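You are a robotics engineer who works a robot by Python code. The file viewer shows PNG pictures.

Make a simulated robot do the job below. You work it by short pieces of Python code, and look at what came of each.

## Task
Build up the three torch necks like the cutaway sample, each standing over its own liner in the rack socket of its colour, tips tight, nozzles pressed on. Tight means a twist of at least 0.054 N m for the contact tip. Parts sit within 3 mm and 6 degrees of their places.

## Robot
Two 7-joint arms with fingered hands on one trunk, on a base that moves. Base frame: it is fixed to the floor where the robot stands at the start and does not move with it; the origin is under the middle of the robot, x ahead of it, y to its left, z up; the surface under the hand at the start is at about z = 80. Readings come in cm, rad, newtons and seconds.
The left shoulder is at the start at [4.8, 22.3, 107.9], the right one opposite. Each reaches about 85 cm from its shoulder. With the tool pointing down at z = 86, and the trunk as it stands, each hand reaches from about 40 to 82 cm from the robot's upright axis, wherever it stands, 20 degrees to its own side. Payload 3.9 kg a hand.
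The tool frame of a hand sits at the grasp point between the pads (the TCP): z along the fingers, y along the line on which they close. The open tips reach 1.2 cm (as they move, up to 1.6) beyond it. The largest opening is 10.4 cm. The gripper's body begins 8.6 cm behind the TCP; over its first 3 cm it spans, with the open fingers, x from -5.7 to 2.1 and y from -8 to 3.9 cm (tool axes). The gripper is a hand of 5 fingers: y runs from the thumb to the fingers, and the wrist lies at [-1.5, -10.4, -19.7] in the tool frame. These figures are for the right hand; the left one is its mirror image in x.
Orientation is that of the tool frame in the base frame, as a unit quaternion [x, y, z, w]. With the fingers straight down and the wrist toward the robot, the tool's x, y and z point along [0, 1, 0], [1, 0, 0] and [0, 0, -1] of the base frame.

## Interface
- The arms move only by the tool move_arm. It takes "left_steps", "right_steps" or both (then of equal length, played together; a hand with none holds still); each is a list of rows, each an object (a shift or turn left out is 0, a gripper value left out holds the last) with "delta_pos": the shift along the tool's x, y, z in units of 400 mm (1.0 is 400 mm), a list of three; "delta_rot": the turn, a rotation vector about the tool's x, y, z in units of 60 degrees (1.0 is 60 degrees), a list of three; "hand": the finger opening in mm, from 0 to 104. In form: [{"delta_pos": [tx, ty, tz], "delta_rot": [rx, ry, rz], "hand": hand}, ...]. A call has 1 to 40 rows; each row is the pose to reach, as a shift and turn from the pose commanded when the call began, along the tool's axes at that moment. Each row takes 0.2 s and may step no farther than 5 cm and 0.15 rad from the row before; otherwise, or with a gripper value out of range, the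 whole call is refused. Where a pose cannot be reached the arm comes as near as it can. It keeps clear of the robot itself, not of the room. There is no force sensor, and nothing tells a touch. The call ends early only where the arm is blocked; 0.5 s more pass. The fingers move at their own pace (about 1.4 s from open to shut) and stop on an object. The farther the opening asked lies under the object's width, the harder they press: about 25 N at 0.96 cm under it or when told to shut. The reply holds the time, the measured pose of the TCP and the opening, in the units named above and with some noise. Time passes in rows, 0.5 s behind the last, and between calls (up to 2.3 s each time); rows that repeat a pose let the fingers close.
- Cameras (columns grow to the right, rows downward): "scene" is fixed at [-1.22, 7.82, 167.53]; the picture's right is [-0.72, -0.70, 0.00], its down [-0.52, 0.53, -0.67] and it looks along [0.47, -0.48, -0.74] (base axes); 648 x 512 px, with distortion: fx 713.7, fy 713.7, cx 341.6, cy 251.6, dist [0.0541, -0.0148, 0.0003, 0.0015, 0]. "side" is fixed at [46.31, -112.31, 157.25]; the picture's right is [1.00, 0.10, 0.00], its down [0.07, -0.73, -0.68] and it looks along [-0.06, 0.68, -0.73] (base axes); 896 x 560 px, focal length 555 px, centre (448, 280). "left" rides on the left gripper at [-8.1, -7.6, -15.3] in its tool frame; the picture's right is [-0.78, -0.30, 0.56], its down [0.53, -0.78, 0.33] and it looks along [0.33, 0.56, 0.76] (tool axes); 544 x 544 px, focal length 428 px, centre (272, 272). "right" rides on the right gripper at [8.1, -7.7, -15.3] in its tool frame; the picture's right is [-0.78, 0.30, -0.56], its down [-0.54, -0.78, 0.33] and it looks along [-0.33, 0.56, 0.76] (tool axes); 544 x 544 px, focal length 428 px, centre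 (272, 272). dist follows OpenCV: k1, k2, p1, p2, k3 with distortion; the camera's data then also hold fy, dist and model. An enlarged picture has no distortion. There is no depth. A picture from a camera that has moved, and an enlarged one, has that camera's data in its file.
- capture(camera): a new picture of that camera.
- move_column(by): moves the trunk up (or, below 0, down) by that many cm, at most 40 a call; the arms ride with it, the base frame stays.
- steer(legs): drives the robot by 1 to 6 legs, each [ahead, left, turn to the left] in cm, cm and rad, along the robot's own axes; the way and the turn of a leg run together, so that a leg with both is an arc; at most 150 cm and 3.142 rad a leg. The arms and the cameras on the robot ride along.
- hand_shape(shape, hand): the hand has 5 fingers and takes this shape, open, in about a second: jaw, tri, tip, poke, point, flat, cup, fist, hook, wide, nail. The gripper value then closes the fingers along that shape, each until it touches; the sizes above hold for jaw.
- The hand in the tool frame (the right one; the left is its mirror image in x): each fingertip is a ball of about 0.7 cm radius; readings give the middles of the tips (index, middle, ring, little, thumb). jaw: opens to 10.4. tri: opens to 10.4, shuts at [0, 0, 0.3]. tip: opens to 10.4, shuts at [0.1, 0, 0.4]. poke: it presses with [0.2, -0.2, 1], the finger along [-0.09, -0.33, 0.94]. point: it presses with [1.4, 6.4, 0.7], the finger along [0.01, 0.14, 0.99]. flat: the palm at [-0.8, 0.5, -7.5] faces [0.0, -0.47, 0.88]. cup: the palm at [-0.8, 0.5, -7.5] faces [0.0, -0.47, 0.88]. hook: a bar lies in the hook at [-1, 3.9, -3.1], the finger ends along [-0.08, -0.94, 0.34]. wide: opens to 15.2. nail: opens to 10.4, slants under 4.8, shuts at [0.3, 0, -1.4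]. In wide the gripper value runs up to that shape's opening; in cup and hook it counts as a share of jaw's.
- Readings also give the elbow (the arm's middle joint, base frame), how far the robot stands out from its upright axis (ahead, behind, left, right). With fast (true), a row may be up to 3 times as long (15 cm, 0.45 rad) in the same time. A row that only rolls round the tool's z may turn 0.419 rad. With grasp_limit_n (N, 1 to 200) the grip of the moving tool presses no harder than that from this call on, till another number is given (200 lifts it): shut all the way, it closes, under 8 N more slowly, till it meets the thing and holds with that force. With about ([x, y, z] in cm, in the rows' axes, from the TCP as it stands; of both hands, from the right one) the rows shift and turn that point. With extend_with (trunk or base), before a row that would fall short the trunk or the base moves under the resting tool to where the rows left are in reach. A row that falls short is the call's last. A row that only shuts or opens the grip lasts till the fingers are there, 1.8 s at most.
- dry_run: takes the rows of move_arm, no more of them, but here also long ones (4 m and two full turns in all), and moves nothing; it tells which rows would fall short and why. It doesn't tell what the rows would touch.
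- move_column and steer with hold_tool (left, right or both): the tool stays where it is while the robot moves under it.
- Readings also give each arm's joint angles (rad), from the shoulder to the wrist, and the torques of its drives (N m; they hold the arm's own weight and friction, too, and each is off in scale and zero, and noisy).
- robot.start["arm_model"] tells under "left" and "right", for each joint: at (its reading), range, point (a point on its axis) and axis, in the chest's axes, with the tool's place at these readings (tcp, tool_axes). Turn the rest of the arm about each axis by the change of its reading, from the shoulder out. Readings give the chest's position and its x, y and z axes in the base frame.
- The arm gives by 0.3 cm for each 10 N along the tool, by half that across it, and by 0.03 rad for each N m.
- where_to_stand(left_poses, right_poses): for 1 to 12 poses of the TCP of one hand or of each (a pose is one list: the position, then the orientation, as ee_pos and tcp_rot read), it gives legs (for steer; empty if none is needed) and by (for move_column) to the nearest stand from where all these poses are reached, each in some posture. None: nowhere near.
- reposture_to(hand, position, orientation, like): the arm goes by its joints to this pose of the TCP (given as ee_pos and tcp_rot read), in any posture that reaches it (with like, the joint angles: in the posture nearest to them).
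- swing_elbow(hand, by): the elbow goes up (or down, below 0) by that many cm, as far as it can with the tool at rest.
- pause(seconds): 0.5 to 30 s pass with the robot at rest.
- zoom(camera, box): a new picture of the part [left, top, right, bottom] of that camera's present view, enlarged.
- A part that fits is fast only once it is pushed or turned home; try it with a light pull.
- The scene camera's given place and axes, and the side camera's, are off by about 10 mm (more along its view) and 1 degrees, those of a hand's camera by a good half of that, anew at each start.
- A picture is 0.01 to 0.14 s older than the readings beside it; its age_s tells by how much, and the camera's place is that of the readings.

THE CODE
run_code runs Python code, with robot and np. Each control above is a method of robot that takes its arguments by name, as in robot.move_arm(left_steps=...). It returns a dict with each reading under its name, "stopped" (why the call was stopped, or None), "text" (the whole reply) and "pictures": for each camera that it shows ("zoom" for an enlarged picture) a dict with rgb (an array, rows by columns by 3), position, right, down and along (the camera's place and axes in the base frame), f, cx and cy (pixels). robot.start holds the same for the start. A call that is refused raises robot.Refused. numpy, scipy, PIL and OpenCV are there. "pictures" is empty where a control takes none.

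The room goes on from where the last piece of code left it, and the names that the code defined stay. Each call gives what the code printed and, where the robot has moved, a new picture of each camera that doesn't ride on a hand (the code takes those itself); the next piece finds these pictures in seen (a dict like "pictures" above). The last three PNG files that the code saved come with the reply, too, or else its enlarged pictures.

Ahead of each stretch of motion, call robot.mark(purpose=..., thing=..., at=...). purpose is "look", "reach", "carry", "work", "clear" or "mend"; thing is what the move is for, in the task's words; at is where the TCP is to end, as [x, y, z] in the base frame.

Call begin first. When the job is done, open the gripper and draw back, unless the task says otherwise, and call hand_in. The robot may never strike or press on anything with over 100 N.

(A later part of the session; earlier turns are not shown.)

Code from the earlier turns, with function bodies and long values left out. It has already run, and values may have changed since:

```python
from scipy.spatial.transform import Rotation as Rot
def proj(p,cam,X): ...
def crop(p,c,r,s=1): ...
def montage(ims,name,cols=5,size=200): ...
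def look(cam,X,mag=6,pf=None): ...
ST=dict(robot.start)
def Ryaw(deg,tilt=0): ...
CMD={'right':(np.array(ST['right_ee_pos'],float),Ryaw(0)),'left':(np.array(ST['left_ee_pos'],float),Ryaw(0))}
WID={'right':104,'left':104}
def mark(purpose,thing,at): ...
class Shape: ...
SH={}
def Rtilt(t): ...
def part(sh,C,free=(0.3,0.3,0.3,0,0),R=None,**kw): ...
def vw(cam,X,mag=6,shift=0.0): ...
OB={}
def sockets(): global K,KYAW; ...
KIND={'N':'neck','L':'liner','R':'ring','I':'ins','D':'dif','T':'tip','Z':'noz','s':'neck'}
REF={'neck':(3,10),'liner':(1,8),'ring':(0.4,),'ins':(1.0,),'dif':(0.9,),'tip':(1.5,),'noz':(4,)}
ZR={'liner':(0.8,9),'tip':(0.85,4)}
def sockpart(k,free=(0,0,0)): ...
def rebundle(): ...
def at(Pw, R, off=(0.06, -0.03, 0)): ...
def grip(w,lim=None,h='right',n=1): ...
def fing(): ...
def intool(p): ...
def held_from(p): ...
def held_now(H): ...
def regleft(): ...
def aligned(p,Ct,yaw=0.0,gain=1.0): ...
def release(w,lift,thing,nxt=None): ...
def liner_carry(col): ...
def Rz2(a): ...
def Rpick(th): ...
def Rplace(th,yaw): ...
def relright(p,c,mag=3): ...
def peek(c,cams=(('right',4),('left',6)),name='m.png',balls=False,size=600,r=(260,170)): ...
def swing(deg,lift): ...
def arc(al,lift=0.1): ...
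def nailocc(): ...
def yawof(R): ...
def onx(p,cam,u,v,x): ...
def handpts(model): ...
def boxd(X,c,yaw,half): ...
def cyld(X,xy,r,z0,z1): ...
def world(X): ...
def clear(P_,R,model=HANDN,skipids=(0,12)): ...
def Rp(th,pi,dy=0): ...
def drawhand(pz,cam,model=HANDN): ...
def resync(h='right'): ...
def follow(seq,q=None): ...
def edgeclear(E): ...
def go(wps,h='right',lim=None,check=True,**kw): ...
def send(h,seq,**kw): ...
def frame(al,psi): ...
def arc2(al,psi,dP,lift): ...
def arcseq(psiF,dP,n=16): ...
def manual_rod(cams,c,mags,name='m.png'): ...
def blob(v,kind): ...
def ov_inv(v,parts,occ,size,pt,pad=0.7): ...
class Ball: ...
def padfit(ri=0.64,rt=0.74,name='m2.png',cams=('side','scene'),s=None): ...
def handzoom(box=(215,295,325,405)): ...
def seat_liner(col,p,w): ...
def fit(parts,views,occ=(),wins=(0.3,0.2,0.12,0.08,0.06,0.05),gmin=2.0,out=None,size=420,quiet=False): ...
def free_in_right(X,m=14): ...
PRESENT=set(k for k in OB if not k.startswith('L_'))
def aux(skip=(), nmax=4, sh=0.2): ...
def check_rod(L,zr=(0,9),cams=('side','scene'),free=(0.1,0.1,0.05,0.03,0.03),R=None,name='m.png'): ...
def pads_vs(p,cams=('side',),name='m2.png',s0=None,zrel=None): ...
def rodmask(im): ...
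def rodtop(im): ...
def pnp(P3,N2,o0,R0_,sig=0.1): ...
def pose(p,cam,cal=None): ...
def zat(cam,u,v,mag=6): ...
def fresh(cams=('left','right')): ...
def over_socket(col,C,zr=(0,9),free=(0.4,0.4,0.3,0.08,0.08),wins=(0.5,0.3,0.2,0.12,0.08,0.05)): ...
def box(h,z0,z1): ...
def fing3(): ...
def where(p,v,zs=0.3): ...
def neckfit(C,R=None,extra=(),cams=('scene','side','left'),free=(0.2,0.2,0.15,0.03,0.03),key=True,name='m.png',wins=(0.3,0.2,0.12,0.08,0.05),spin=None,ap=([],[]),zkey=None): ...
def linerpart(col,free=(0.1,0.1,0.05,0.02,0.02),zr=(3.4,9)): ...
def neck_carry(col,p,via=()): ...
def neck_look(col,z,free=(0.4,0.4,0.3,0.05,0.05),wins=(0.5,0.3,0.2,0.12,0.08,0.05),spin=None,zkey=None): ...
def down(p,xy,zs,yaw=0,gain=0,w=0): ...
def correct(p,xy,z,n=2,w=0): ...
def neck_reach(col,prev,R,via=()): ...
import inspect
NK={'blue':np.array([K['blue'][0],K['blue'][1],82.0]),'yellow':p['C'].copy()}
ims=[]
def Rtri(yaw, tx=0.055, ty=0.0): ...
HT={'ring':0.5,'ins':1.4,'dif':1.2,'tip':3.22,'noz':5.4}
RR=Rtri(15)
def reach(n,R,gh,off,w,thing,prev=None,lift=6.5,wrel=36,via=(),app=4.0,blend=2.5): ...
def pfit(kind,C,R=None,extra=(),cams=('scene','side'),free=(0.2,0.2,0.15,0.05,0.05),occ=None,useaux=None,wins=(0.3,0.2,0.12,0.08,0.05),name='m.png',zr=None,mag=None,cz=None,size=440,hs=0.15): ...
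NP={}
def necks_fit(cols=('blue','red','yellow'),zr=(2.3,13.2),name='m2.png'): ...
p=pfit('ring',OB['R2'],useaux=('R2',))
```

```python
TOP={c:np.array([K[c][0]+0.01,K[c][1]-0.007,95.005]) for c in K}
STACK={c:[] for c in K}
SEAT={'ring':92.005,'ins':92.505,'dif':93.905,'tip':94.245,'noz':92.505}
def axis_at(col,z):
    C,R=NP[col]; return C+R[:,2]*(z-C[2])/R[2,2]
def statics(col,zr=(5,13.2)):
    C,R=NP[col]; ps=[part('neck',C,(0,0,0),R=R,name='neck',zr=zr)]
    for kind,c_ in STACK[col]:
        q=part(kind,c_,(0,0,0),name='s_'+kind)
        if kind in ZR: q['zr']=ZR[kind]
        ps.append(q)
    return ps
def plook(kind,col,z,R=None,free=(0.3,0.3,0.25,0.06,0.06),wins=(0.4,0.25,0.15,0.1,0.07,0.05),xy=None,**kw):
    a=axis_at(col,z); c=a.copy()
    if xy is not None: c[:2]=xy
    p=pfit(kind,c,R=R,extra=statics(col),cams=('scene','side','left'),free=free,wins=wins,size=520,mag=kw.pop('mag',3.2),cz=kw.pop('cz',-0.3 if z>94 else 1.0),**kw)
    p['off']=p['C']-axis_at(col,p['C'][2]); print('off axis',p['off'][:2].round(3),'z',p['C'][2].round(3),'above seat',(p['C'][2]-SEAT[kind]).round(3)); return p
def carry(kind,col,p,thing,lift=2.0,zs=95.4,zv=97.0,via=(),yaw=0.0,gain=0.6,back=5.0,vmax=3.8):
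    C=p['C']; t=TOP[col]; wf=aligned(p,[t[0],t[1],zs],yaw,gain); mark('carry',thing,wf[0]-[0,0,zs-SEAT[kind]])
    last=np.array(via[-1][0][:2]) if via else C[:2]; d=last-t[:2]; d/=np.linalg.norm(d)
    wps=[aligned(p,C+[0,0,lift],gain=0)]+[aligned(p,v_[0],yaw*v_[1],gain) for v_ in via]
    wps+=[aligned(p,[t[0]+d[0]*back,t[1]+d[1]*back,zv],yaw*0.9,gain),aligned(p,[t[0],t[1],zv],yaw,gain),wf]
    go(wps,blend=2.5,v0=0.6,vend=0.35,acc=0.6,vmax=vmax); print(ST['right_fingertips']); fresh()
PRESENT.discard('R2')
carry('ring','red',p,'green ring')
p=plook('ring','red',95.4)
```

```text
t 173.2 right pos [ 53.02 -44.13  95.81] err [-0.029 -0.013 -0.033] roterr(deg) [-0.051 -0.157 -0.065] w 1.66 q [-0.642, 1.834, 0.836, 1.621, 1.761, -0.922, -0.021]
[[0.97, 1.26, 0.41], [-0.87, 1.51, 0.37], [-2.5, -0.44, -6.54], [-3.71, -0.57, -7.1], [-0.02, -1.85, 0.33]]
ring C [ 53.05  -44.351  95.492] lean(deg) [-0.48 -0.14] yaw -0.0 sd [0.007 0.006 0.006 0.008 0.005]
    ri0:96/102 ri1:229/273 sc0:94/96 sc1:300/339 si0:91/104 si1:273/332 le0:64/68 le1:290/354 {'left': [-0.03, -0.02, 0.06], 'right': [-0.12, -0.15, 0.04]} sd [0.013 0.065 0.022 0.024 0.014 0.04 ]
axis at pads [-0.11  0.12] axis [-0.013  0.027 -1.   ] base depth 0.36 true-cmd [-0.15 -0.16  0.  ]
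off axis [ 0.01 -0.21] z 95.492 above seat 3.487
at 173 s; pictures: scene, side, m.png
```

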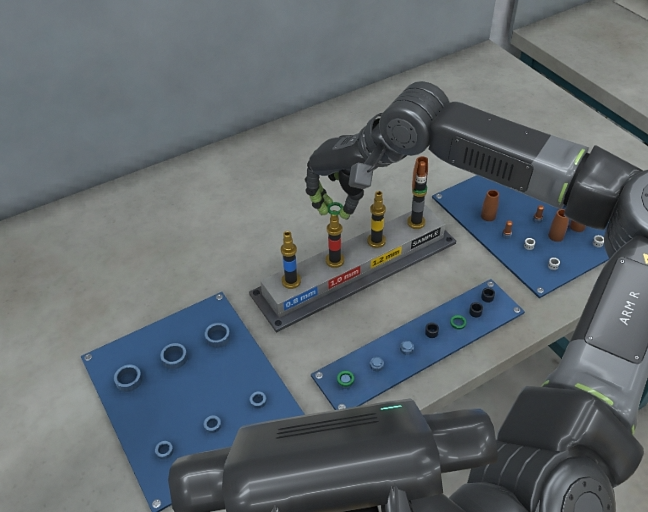

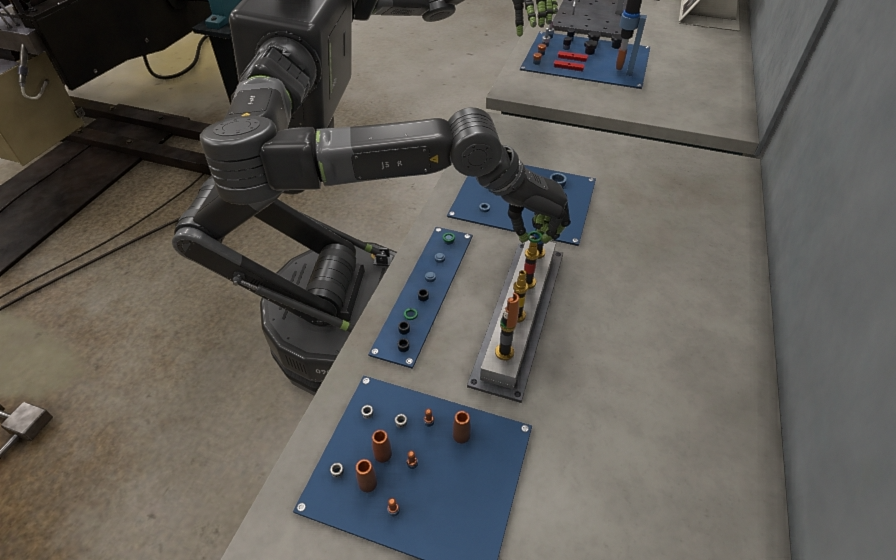

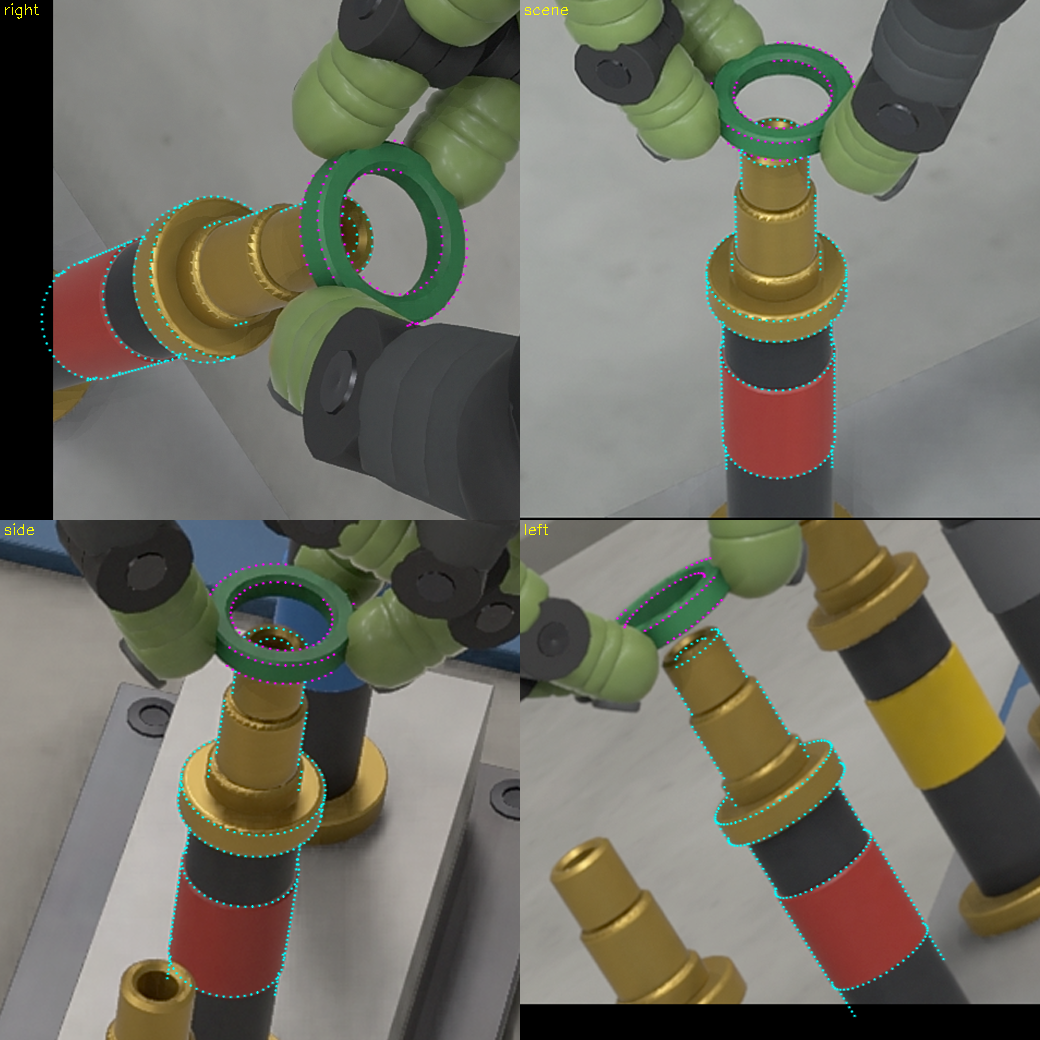

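```python
def slide(p,col,zs,gain=0.0,share=1.0,w=0,yaw=0,lead=1):
    C=p['C']; seq=[]
    for i,z in enumerate(zs):
        g=min(1,(i+1)/lead); a=axis_at(col,z); o=p['off'][:2]*(1-share*g)
        seq.append(aligned(p,[a[0]+o[0],a[1]+o[1],z],yaw*g,gain*g)+(w,))
    send('right',seq); fresh()
slide(p,'red',[95.35,95.1,94.6,94.0,93.5,93.05,92.75],share=0.9)
p=plook('ring','red',92.8)
```

```text
t 174.9 right pos [ 52.97 -43.97  93.03] err [-0.063 -0.054 -0.071] roterr(deg) [-0.051 -0.157 -0.065] w 1.66 q [-0.747, 1.81, 0.881, 1.648, 1.71, -0.869, -0.002]
ring C [ 52.905 -44.155  92.695] lean(deg) [ 0.51 -0.37] yaw 0.0 sd [0.01  0.007 0.007 0.012 0.006]
    ri0:79/86 ri1:242/265 sc0:76/81 sc1:264/295 si0:66/88 si1:225/317 le0:48/53 le1:234/308 {'left': [-0.04, -0.05, 0.05], 'right': [-0.08, 0.02, -0.01]} sd [0.016 0.076 0.026 0.023 0.014 0.035]
axis at pads [-0.2  -0.05] axis [-0.022  0.042 -0.999] base depth 0.32 true-cmd [-0.15 -0.03 -0.09]
off axis [-0.128 -0.026] z 92.695 above seat 0.69
at 175 s; pictures: scene, side, m.png
```

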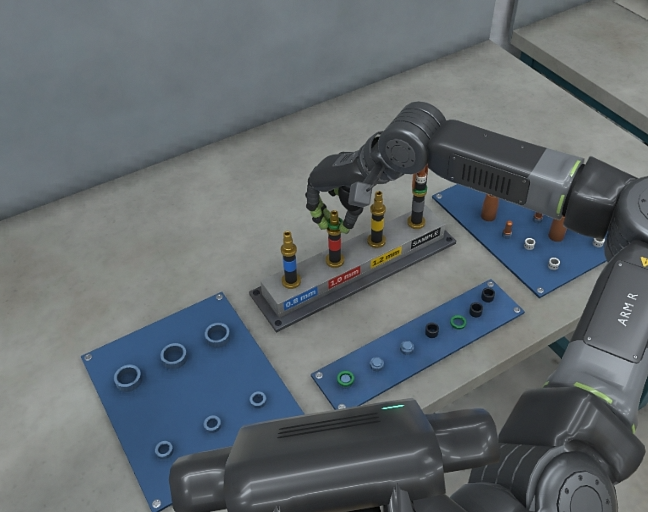

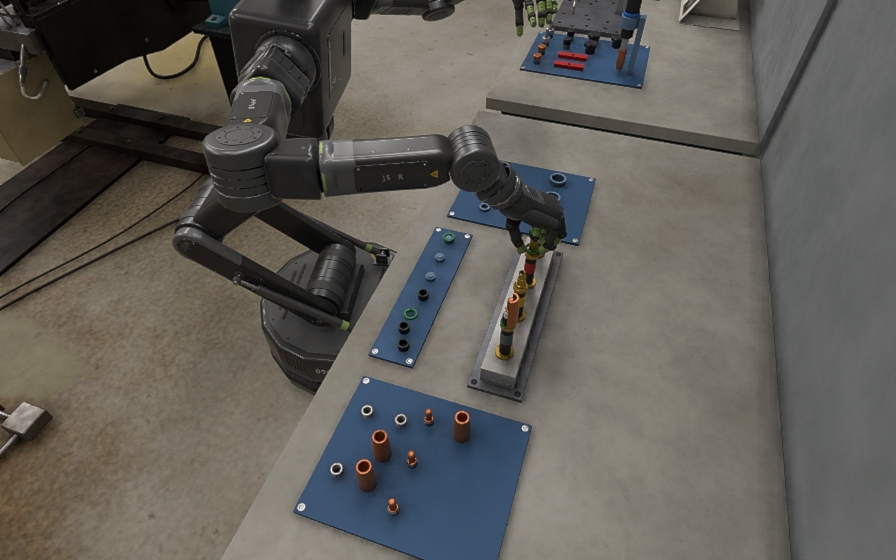

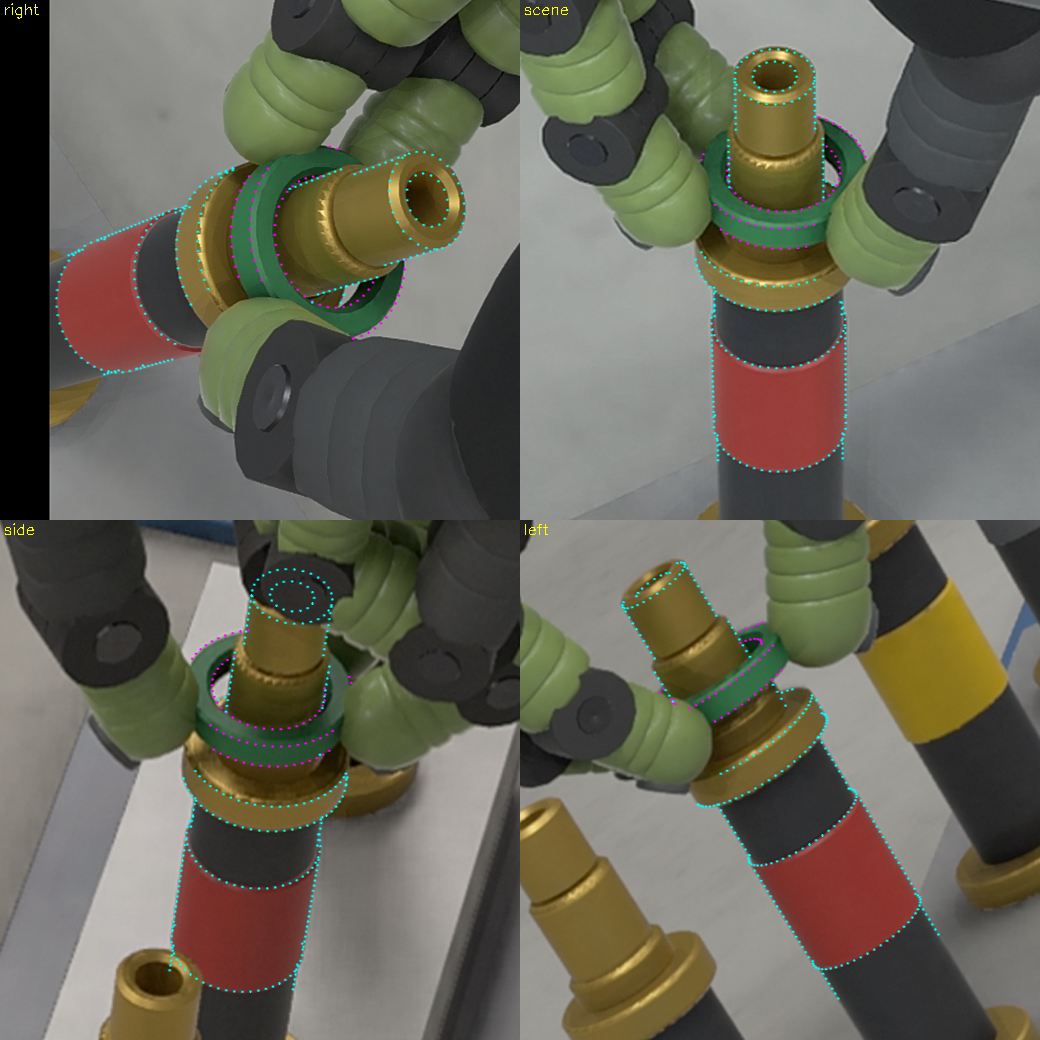

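```python
slide(p,'red',[92.6,92.45,92.25,92.08,92.0],share=1.05)
p=plook('ring','red',92.05)
```

```text
t 176.1 right pos [ 53.08 -43.87  92.71] err [-0.086  0.015  0.304] roterr(deg) [-0.051 -0.157 -0.065] w 1.65 q [-0.761, 1.817, 0.874, 1.641, 1.712, -0.85, -0.005]
ring C [ 53.038 -44.169  91.966] lean(deg) [1.45 2.06] yaw -0.0 sd [0.016 0.011 0.01  0.017 0.01 ]
    ri0:53/69 ri1:249/263 sc0:45/68 sc1:253/289 si0:38/75 si1:227/313 le0:33/34 le1:234/292 {'left': [-0.04, -0.01, 0.06], 'right': [0.03, -0.1, -0.11]} sd [0.016 0.079 0.028 0.022 0.014 0.033]
axis at pads [-0.16 -0.12] axis [ 0.015  0.069 -0.997] base depth 0.63 true-cmd [-0.06 -0.09  0.2 ]
off axis [ 0.006 -0.044] z 91.966 above seat -0.039
at 176 s; pictures: scene, side, m.png
```

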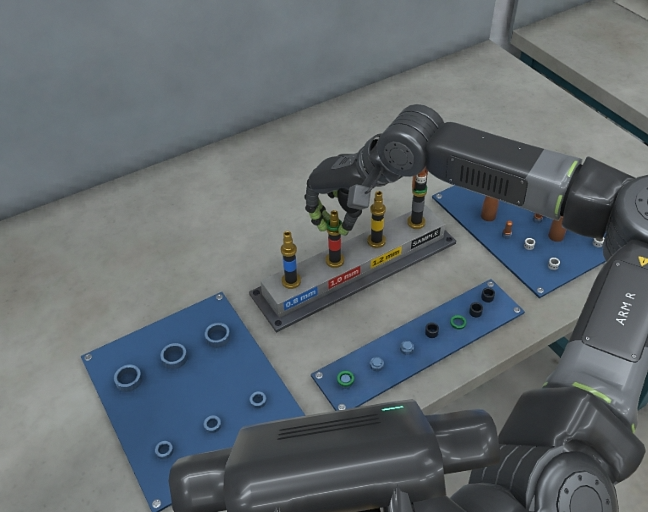

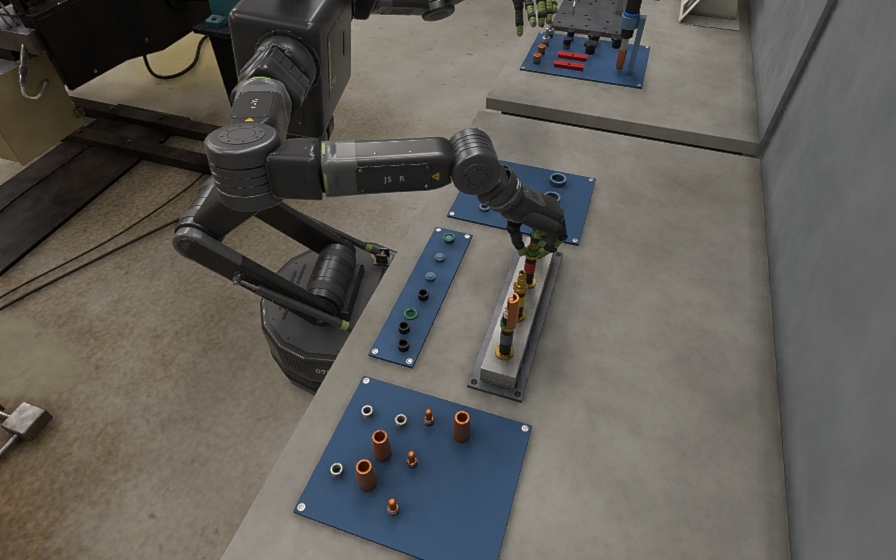

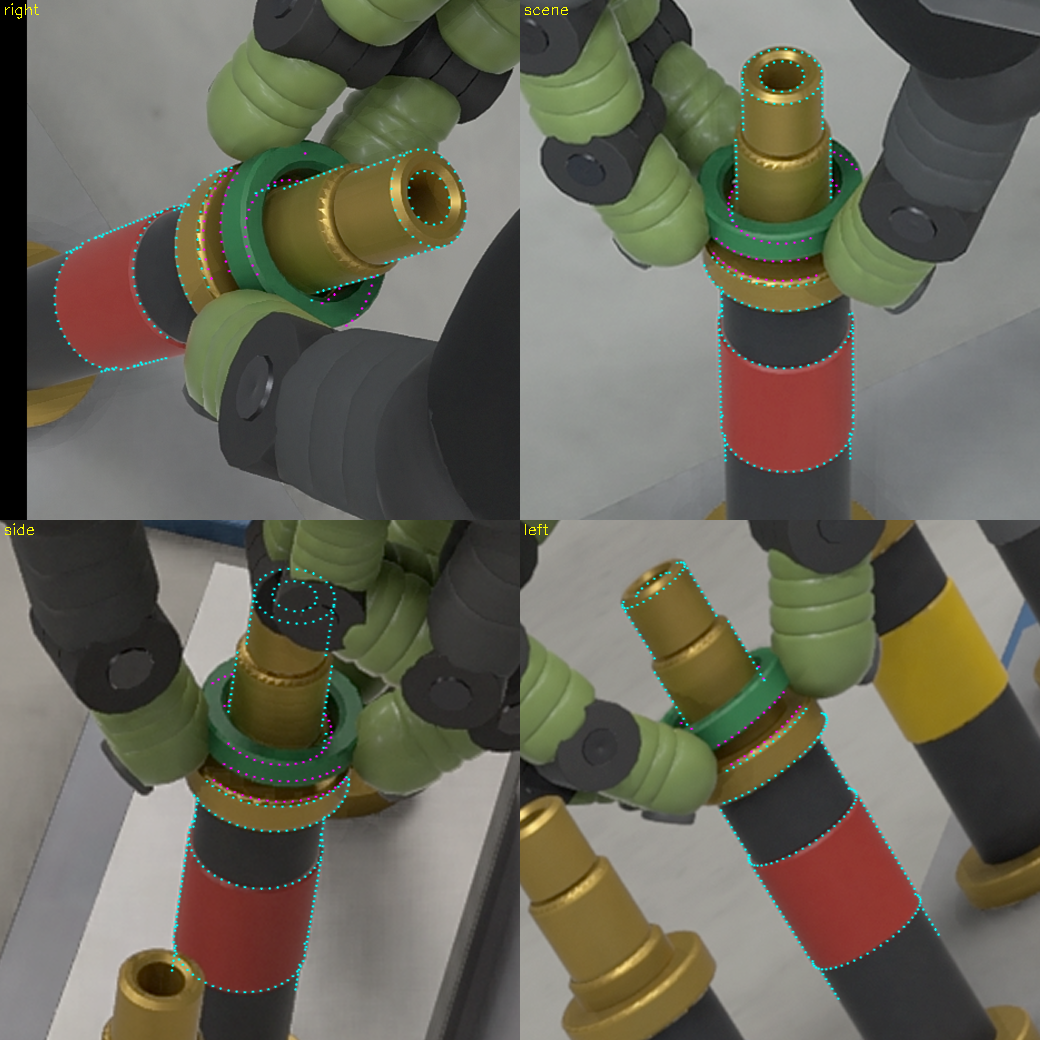

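```python
p=plook('ring','red',92.4,wins=(0.2,0.15,0.1,0.07,0.05))
ims=[]
for cam,m in (('right',6),('left',6),('scene',6),('side',6)):
    c=axis_at('red',92.5); pz=look(cam,c,m); o,_=pose(pz,cam); ppc=pz['f']/np.linalg.norm(o-c)
    ims.append(crop({'rgb':pz['rgb']},proj(pz,cam,c),int(min(270,2.0*ppc))))
montage(ims,'m2.png',2,560)
```

```text
ring C [ 53.112 -44.127  92.297] lean(deg) [ 2.36 -0.76] yaw 0.0 sd [0.009 0.008 0.007 0.011 0.007]
    ri0:73/78 ri1:243/258 sc0:69/75 sc1:249/286 si0:69/83 si1:224/311 le0:41/43 le1:223/292 {'left': [-0.03, -0.03, 0.05], 'right': [0.03, -0.1, -0.09]} sd [0.016 0.078 0.027 0.022 0.014 0.035]
axis at pads [-0.15 -0.04] axis [-0.037  0.072 -0.997] base depth 0.32 true-cmd [-0.06 -0.09  0.21]
off axis [0.079 0.   ] z 92.297 above seat 0.292
at 176 s; pictures: m.png, m2.png
```

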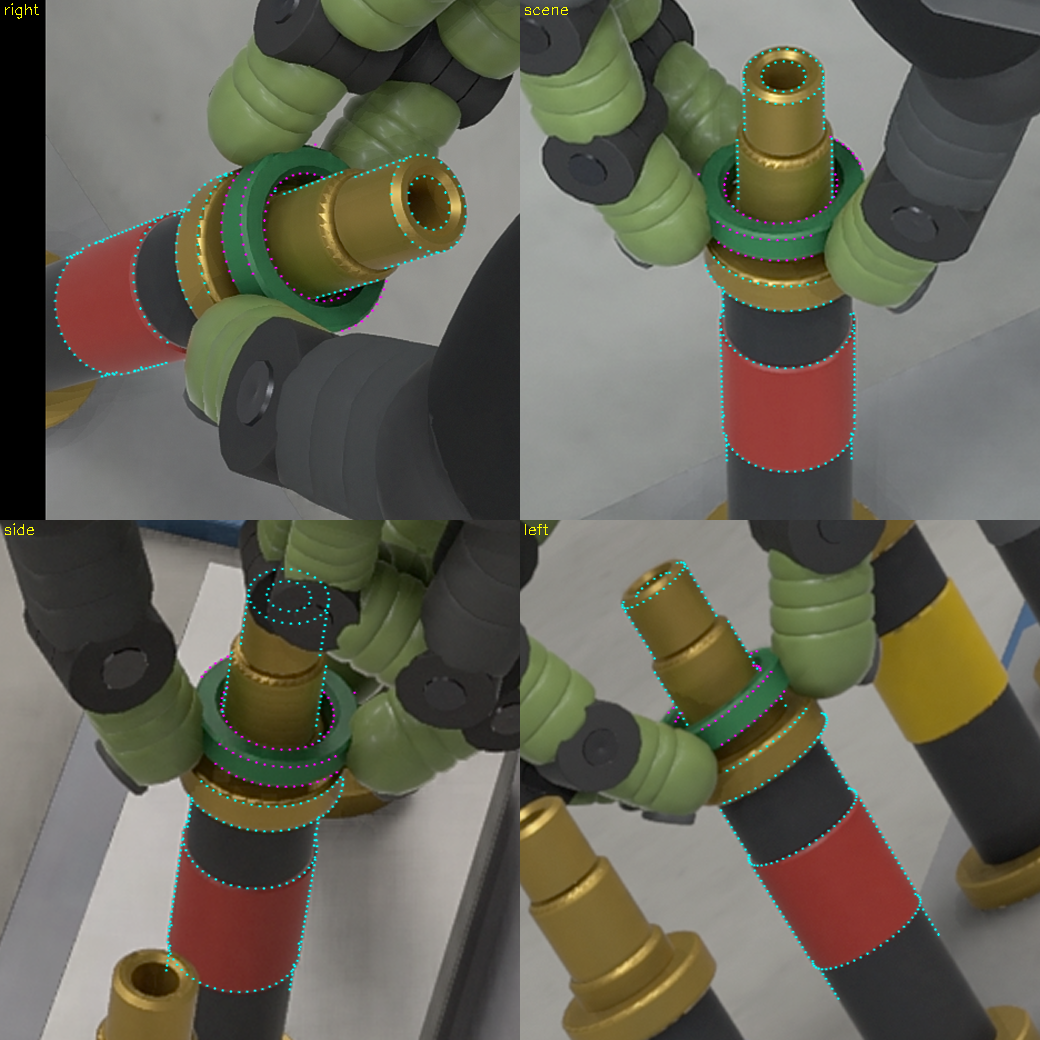

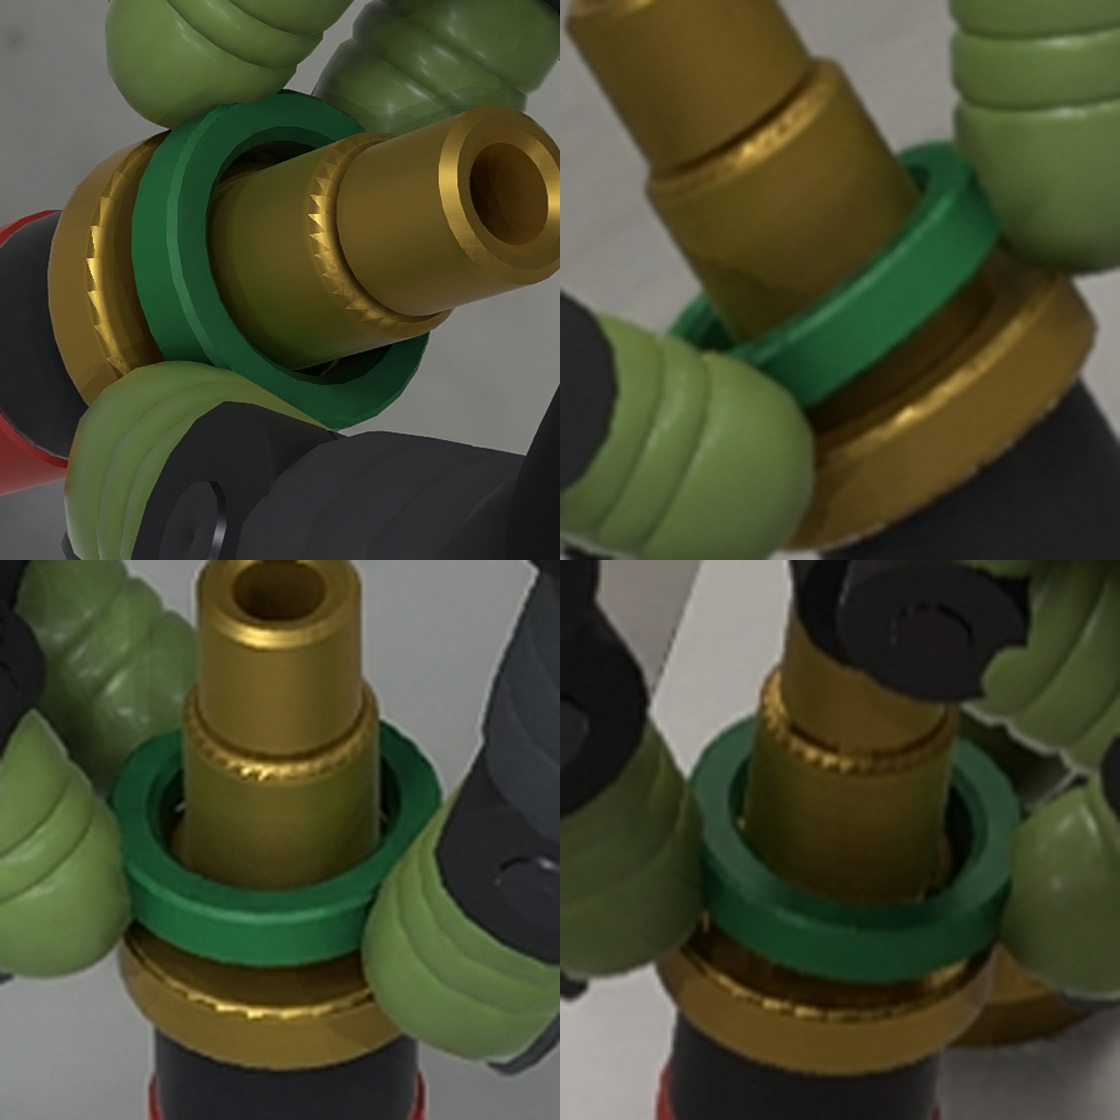

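```python
c,R=CMD['right']
send('right',[(c+[-0.05,0,0.22],R,0),(c+[-0.09,0,0.22],R,0),(c+[-0.09,0,0.08],R,0)]); fresh()
p=plook('ring','red',92.22,wins=(0.2,0.15,0.1,0.07,0.05))
```

```text
t 177.2 right pos [ 53.03 -43.93  92.45] err [-0.046 -0.045 -0.036] roterr(deg) [-0.074  0.002  0.025] w 1.6 q [-0.757, 1.812, 0.873, 1.648, 1.707, -0.85, 0.0]
ring C [ 53.075 -44.077  92.114] lean(deg) [ 1.83 -1.24] yaw 0.0 sd [0.012 0.011 0.01  0.016 0.011]
    ri0:40/70 ri1:229/242 sc0:36/70 sc1:235/272 si0:40/76 si1:209/301 le0:17/42 le1:211/273 {'left': [-0.03, -0.07, 0.05], 'right': [-0.05, -0.04, 0.02]} sd [0.016 0.079 0.029 0.022 0.014 0.033]
axis at pads [-0.12  0.06] axis [-0.042  0.058 -0.997] base depth 0.35 true-cmd [-0.1  -0.09 -0.02]
off axis [0.043 0.049] z 92.114 above seat 0.109
at 177 s; pictures: scene, side, m.png
```

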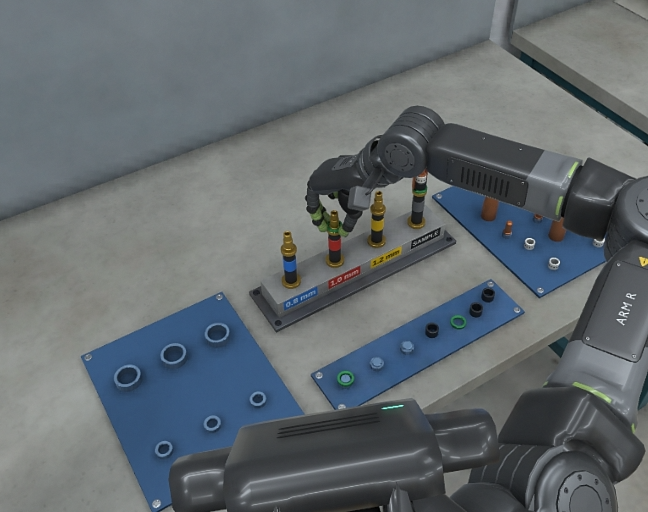

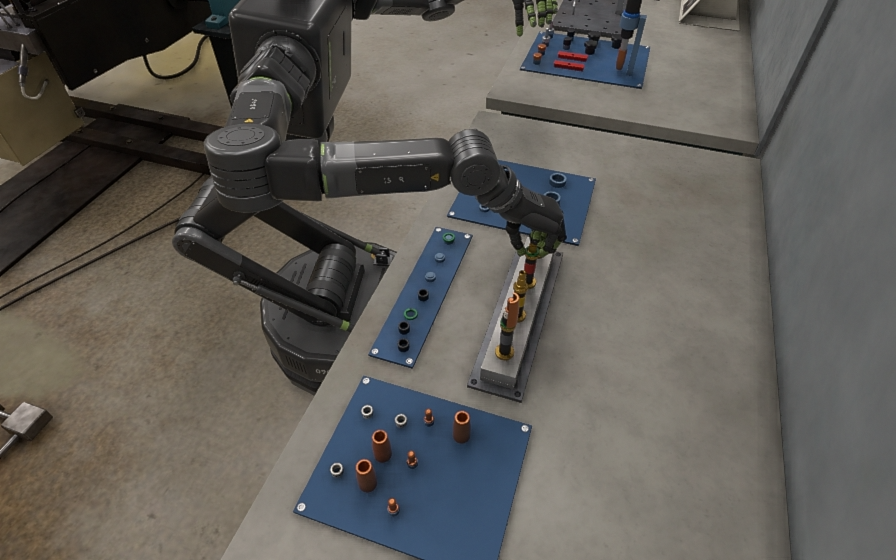

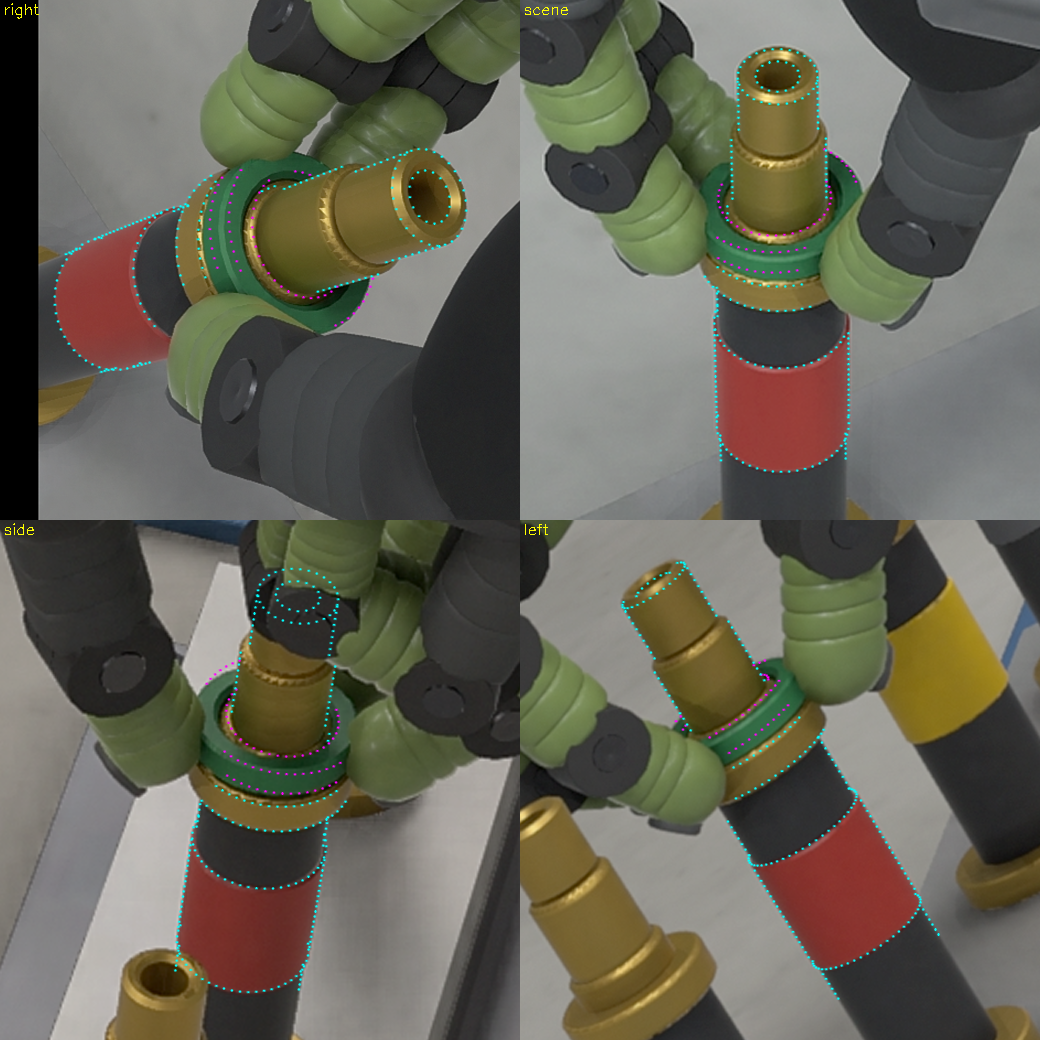

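```python
def placed(kind,col,name='m2.png',cams=('scene','side','left'),z=None,wins=(0.2,0.12,0.08,0.05),free=(0.1,0.1,0.15,0.04,0.04),add=True):
    c=axis_at(col,SEAT[kind] if z is None else z); q=part(kind,c,free,name=kind)
    if kind in ZR: q['zr']=ZR[kind]
    ims=[]; fit([q]+statics(col,(8,13.2)),[vw(cm,c+[0,0,0.5],6,0.1 if cm=='left' else 0) for cm in cams],(),out=ims,wins=wins); montage(ims,name,len(cams),420)
    print(col,kind,'off',(q['C']-axis_at(col,q['C'][2]))[:2].round(3),'above seat',(q['C'][2]-SEAT[kind]).round(3))
    if add: STACK[col].append((kind,q['C'].copy()))
    return q
reach('R1',RR,0.30,(0,0.12,0.27),36,'green ring',prev='green ring',lift=5.5,via=[((47.5,-39.8,96.3),RR)])
q=placed('ring','red')
p=pfit('ring',OB['R1'],free=(0,0,0),useaux=('R1',)); print(ST['right_fingertips'])
```

```text
t 178.9 right pos [ 53.03 -43.94  92.46] err [-0.046 -0.055 -0.026] roterr(deg) [-0.074  0.002  0.025] w 3.49 q [-0.757, 1.812, 0.873, 1.648, 1.707, -0.85, 0.0]
t 182.6 right pos [ 37.3  -31.03  82.  ] err [-0.092  0.004 -0.131] roterr(deg) [-0.016  0.123 -0.207] w 3.49 q [-0.698, 1.449, 0.583, 2.41, 0.908, -0.88, 0.684]
ring C [ 53.011 -44.148  91.973] lean(deg) [-0.02  0.25] yaw 0.0 sd [0.006 0.008 0.006 0.006 0.006]
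    sc0:125/146 sc1:222/260 si0:122/147 si1:182/260 le0:124/130 le1:185/248 {'left': [-0.06, -0.03, 0.08]} sd [0.017 0.084 0.028]
red ring off [-0.021 -0.023] above seat -0.032
    ri0:166/173 sc0:157/176 si0:85/175 ri1:29/33 ri2:33/33 ri3:23/33 {'right': [0.02, 0.04, -0.03]} sd [0.009 0.005 0.01 ]
axis at pads [-0.06  0.18] axis [ 0.     0.053 -0.999] base depth 0.42 true-cmd [-0.07  0.05 -0.16]
[[0.89, 2.51, 0.59], [-0.96, 2.48, 0.43], [-2.41, -0.68, -5.49], [-3.61, -0.79, -6.08], [-0.02, -2.62, 0.2]]
at 183 s; pictures: scene, side, m2.png, m.png
```

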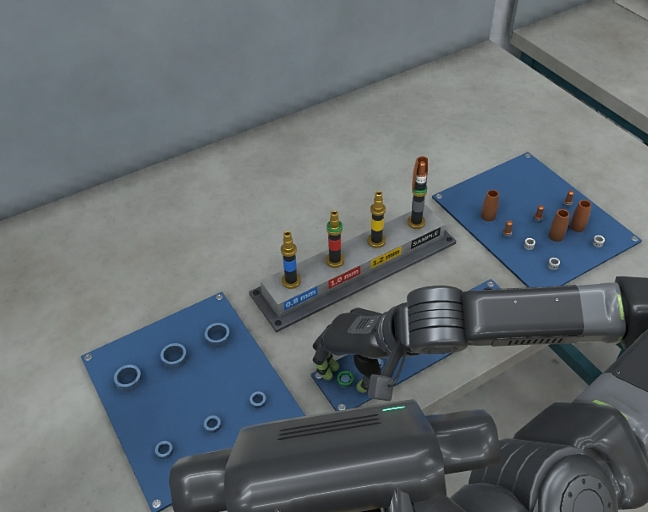

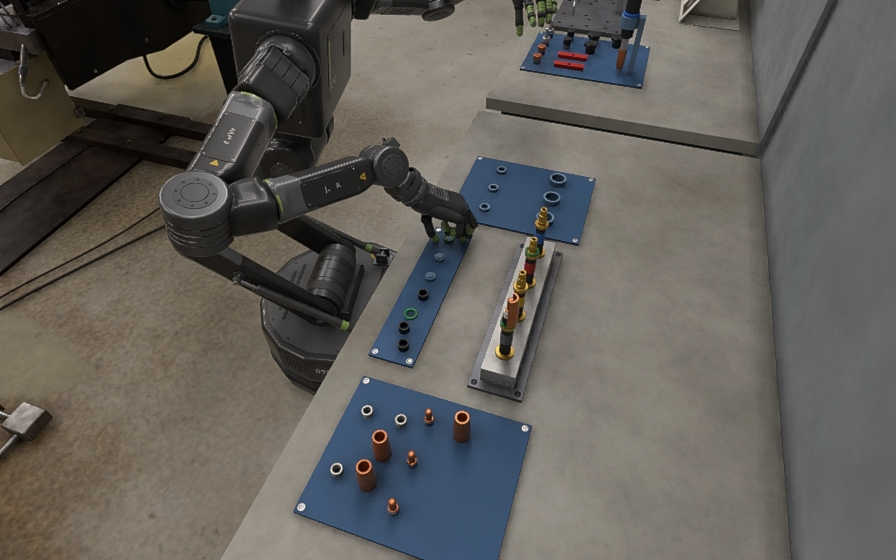

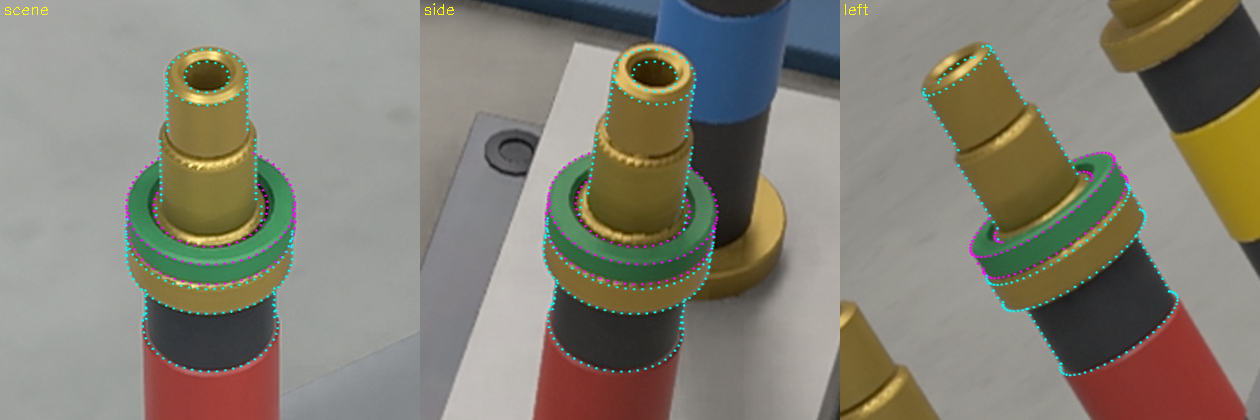

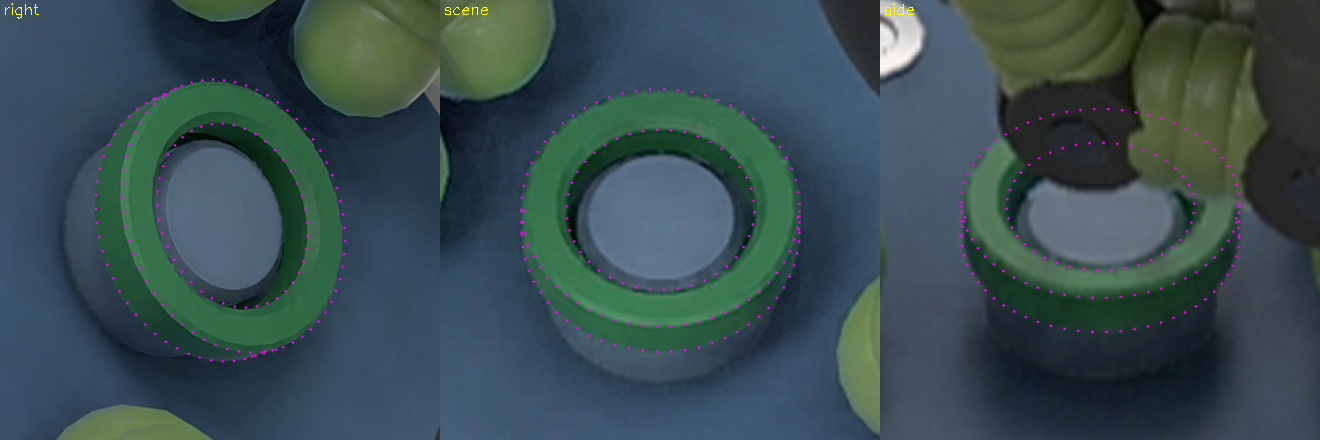

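```python
def close(d=(0,0,0),lim=8,wpre=None):
    c,R=CMD['right']; d=np.array(d,float); seq=[]
    if np.linalg.norm(d)>0.02: seq.append((c+d,R,wpre or WID['right']))
    send('right',seq+[(c+d,R,0)],grasp_limit_n=lim); fresh(); print(ST['right_fingertips'])
close((0,0,0.2),8,30)
p=pfit('ring',OB['R1'],useaux=('R1',),name='m2.png')
if np.linalg.norm(p['C']-OB['R1'])<0.35 and p['R'][2,2]>0.995 and 1.4<ST['right_gripper_width' if 'right_gripper_width' in ST else [k_ for k_ in ST if 'right' in k_ and ('open' in k_ or 'width' in k_)][0]]<2.2:
    PRESENT.discard('R1'); carry('ring','blue',p,'green ring'); p=plook('ring','blue',95.4)
```

```text
t 184.1 right pos [ 37.42 -31.07  82.23] err [ 0.028 -0.036 -0.101] roterr(deg) [-0.069 -0.13  -0.049] w 1.82 q [-0.695, 1.447, 0.588, 2.412, 0.915, -0.887, 0.679]
[[0.89, 1.32, 0.42], [-0.87, 1.48, 0.46], [-2.45, -0.69, -5.79], [-3.59, -0.85, -6.39], [-0.03, -1.82, 0.17]]
ring C [ 37.439 -31.055  81.587] lean(deg) [0.24 0.14] yaw -0.0 sd [0.011 0.01  0.01  0.017 0.012]
    ri0:75/81 sc0:85/90 si0:56/95 ri1:30/33 ri2:33/33 ri3:31/33 {'right': [-0.01, -0.06, 0.04]} sd [0.009 0.005 0.01 ]
axis at pads [0.07 0.03] axis [-0.001  0.061 -0.998] base depth 0.68 true-cmd [ 0.02 -0.1  -0.06]
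t 187.3 right pos [ 54.73 -36.27  96.24] err [0.017 0.048 0.096] roterr(deg) [ 0.189 -0.105  0.05 ] w 1.33 q [-0.661, 1.958, 0.833, 1.742, 1.674, -0.831, 0.255]
[[0.72, 1.01, 0.26], [-0.93, 1.47, 0.44], [-2.48, -0.45, -6.48], [-3.67, -0.46, -7.01], [-0.04, -1.43, 0.19]]
ring C [ 54.672 -36.117  95.481] lean(deg) [ 4.32 -0.2 ] yaw 0.0 sd [0.027 0.015 0.013 0.02  0.012]
    ri0:38/59 ri1:251/281 sc0:30/60 sc1:272/318 si0:15/60 si1:237/340 le0:14/32 le1:280/361 {'left': [-0.02, -0.02, 0.05], 'right': [-0.09, -0.07, -0.15]} sd [0.018 0.072 0.028 0.022 0.012 0.041]
axis at pads [0.19 0.1 ] axis [-0.02   0.132 -0.991] base depth 0.61 true-cmd [-0.08 -0.02 -0.06]
off axis [-0.081  0.22 ] z 95.481 above seat 3.476
at 187 s; pictures: scene, side, m2.png, m.png
```

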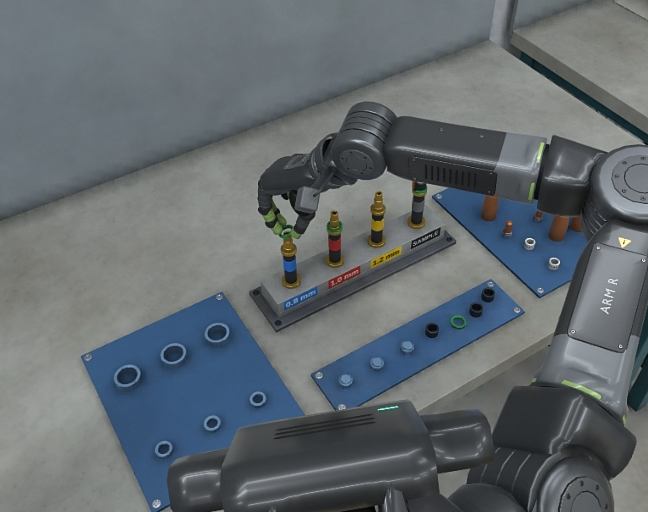

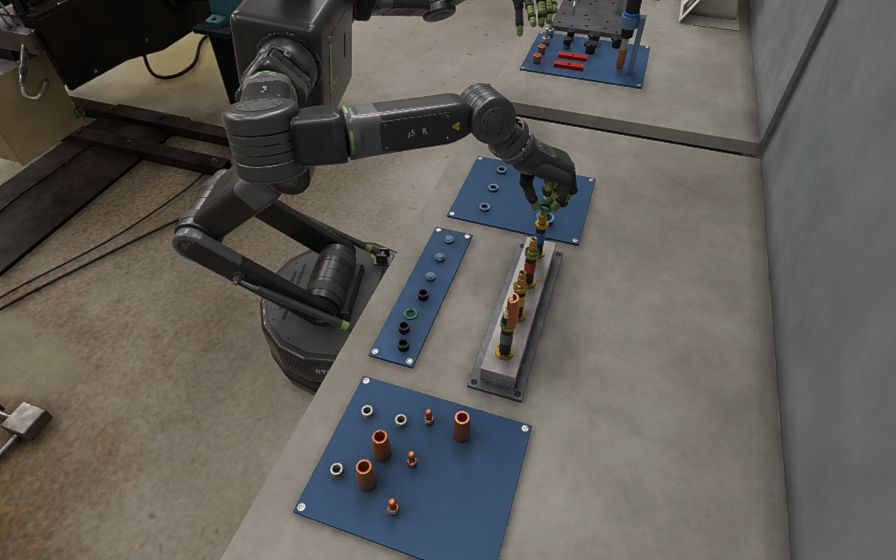

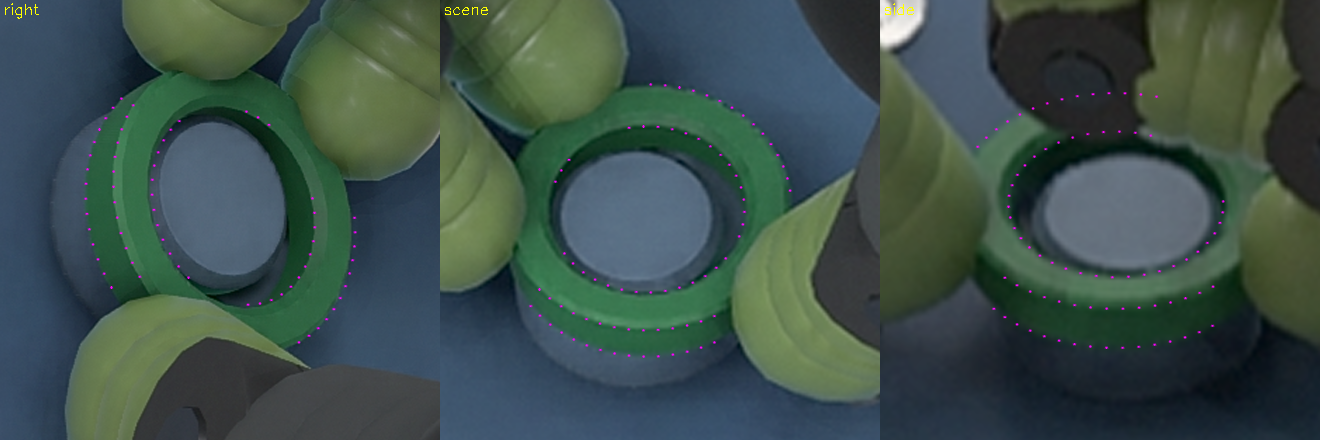

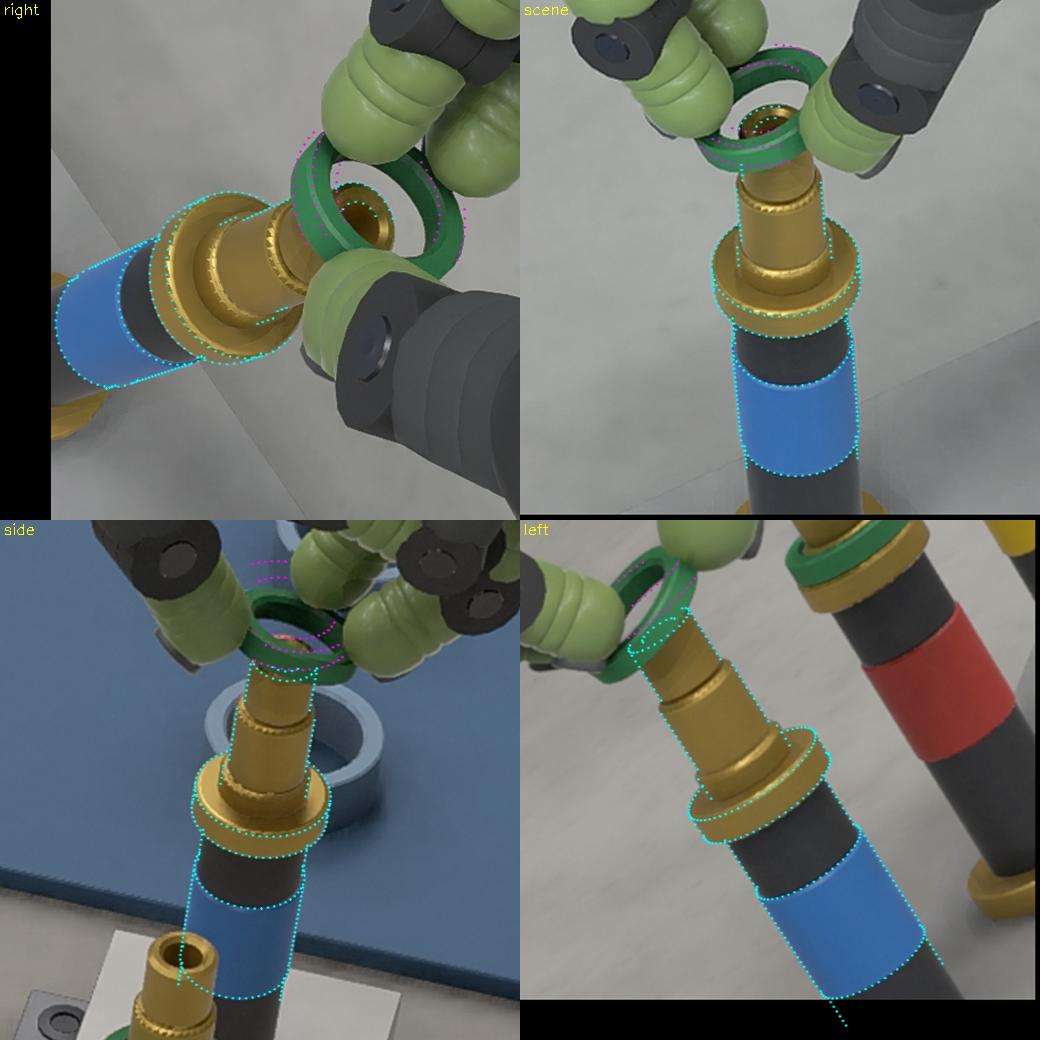

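```python
fresh()
p=plook('ring','blue',95.15,R=Rot.from_euler('y',16,degrees=True).as_matrix(),free=(0.3,0.3,0.3,0.15,0.15),wins=(0.3,0.2,0.15,0.1,0.07,0.05),occ=[])
```

```text
ring C [ 54.794 -36.313  95.16 ] lean(deg) [15.63 11.04] yaw -0.0 sd [0.007 0.006 0.005 0.006 0.004]
    ri0:126/174 ri1:257/311 sc0:129/175 sc1:282/332 si0:121/165 si1:247/338 le0:122/165 le1:291/331 {'left': [-0.03, 0.03, 0.07], 'right': [-0.12, -0.05, -0.09]} sd [0.016 0.062 0.023 0.021 0.011 0.036]
axis at pads [0.05 0.4 ] axis [ 0.119  0.37  -0.922] base depth 1.0 true-cmd [-0.1  -0.    0.01]
off axis [0.043 0.022] z 95.16 above seat 3.155
at 187 s; pictures: m.png
```

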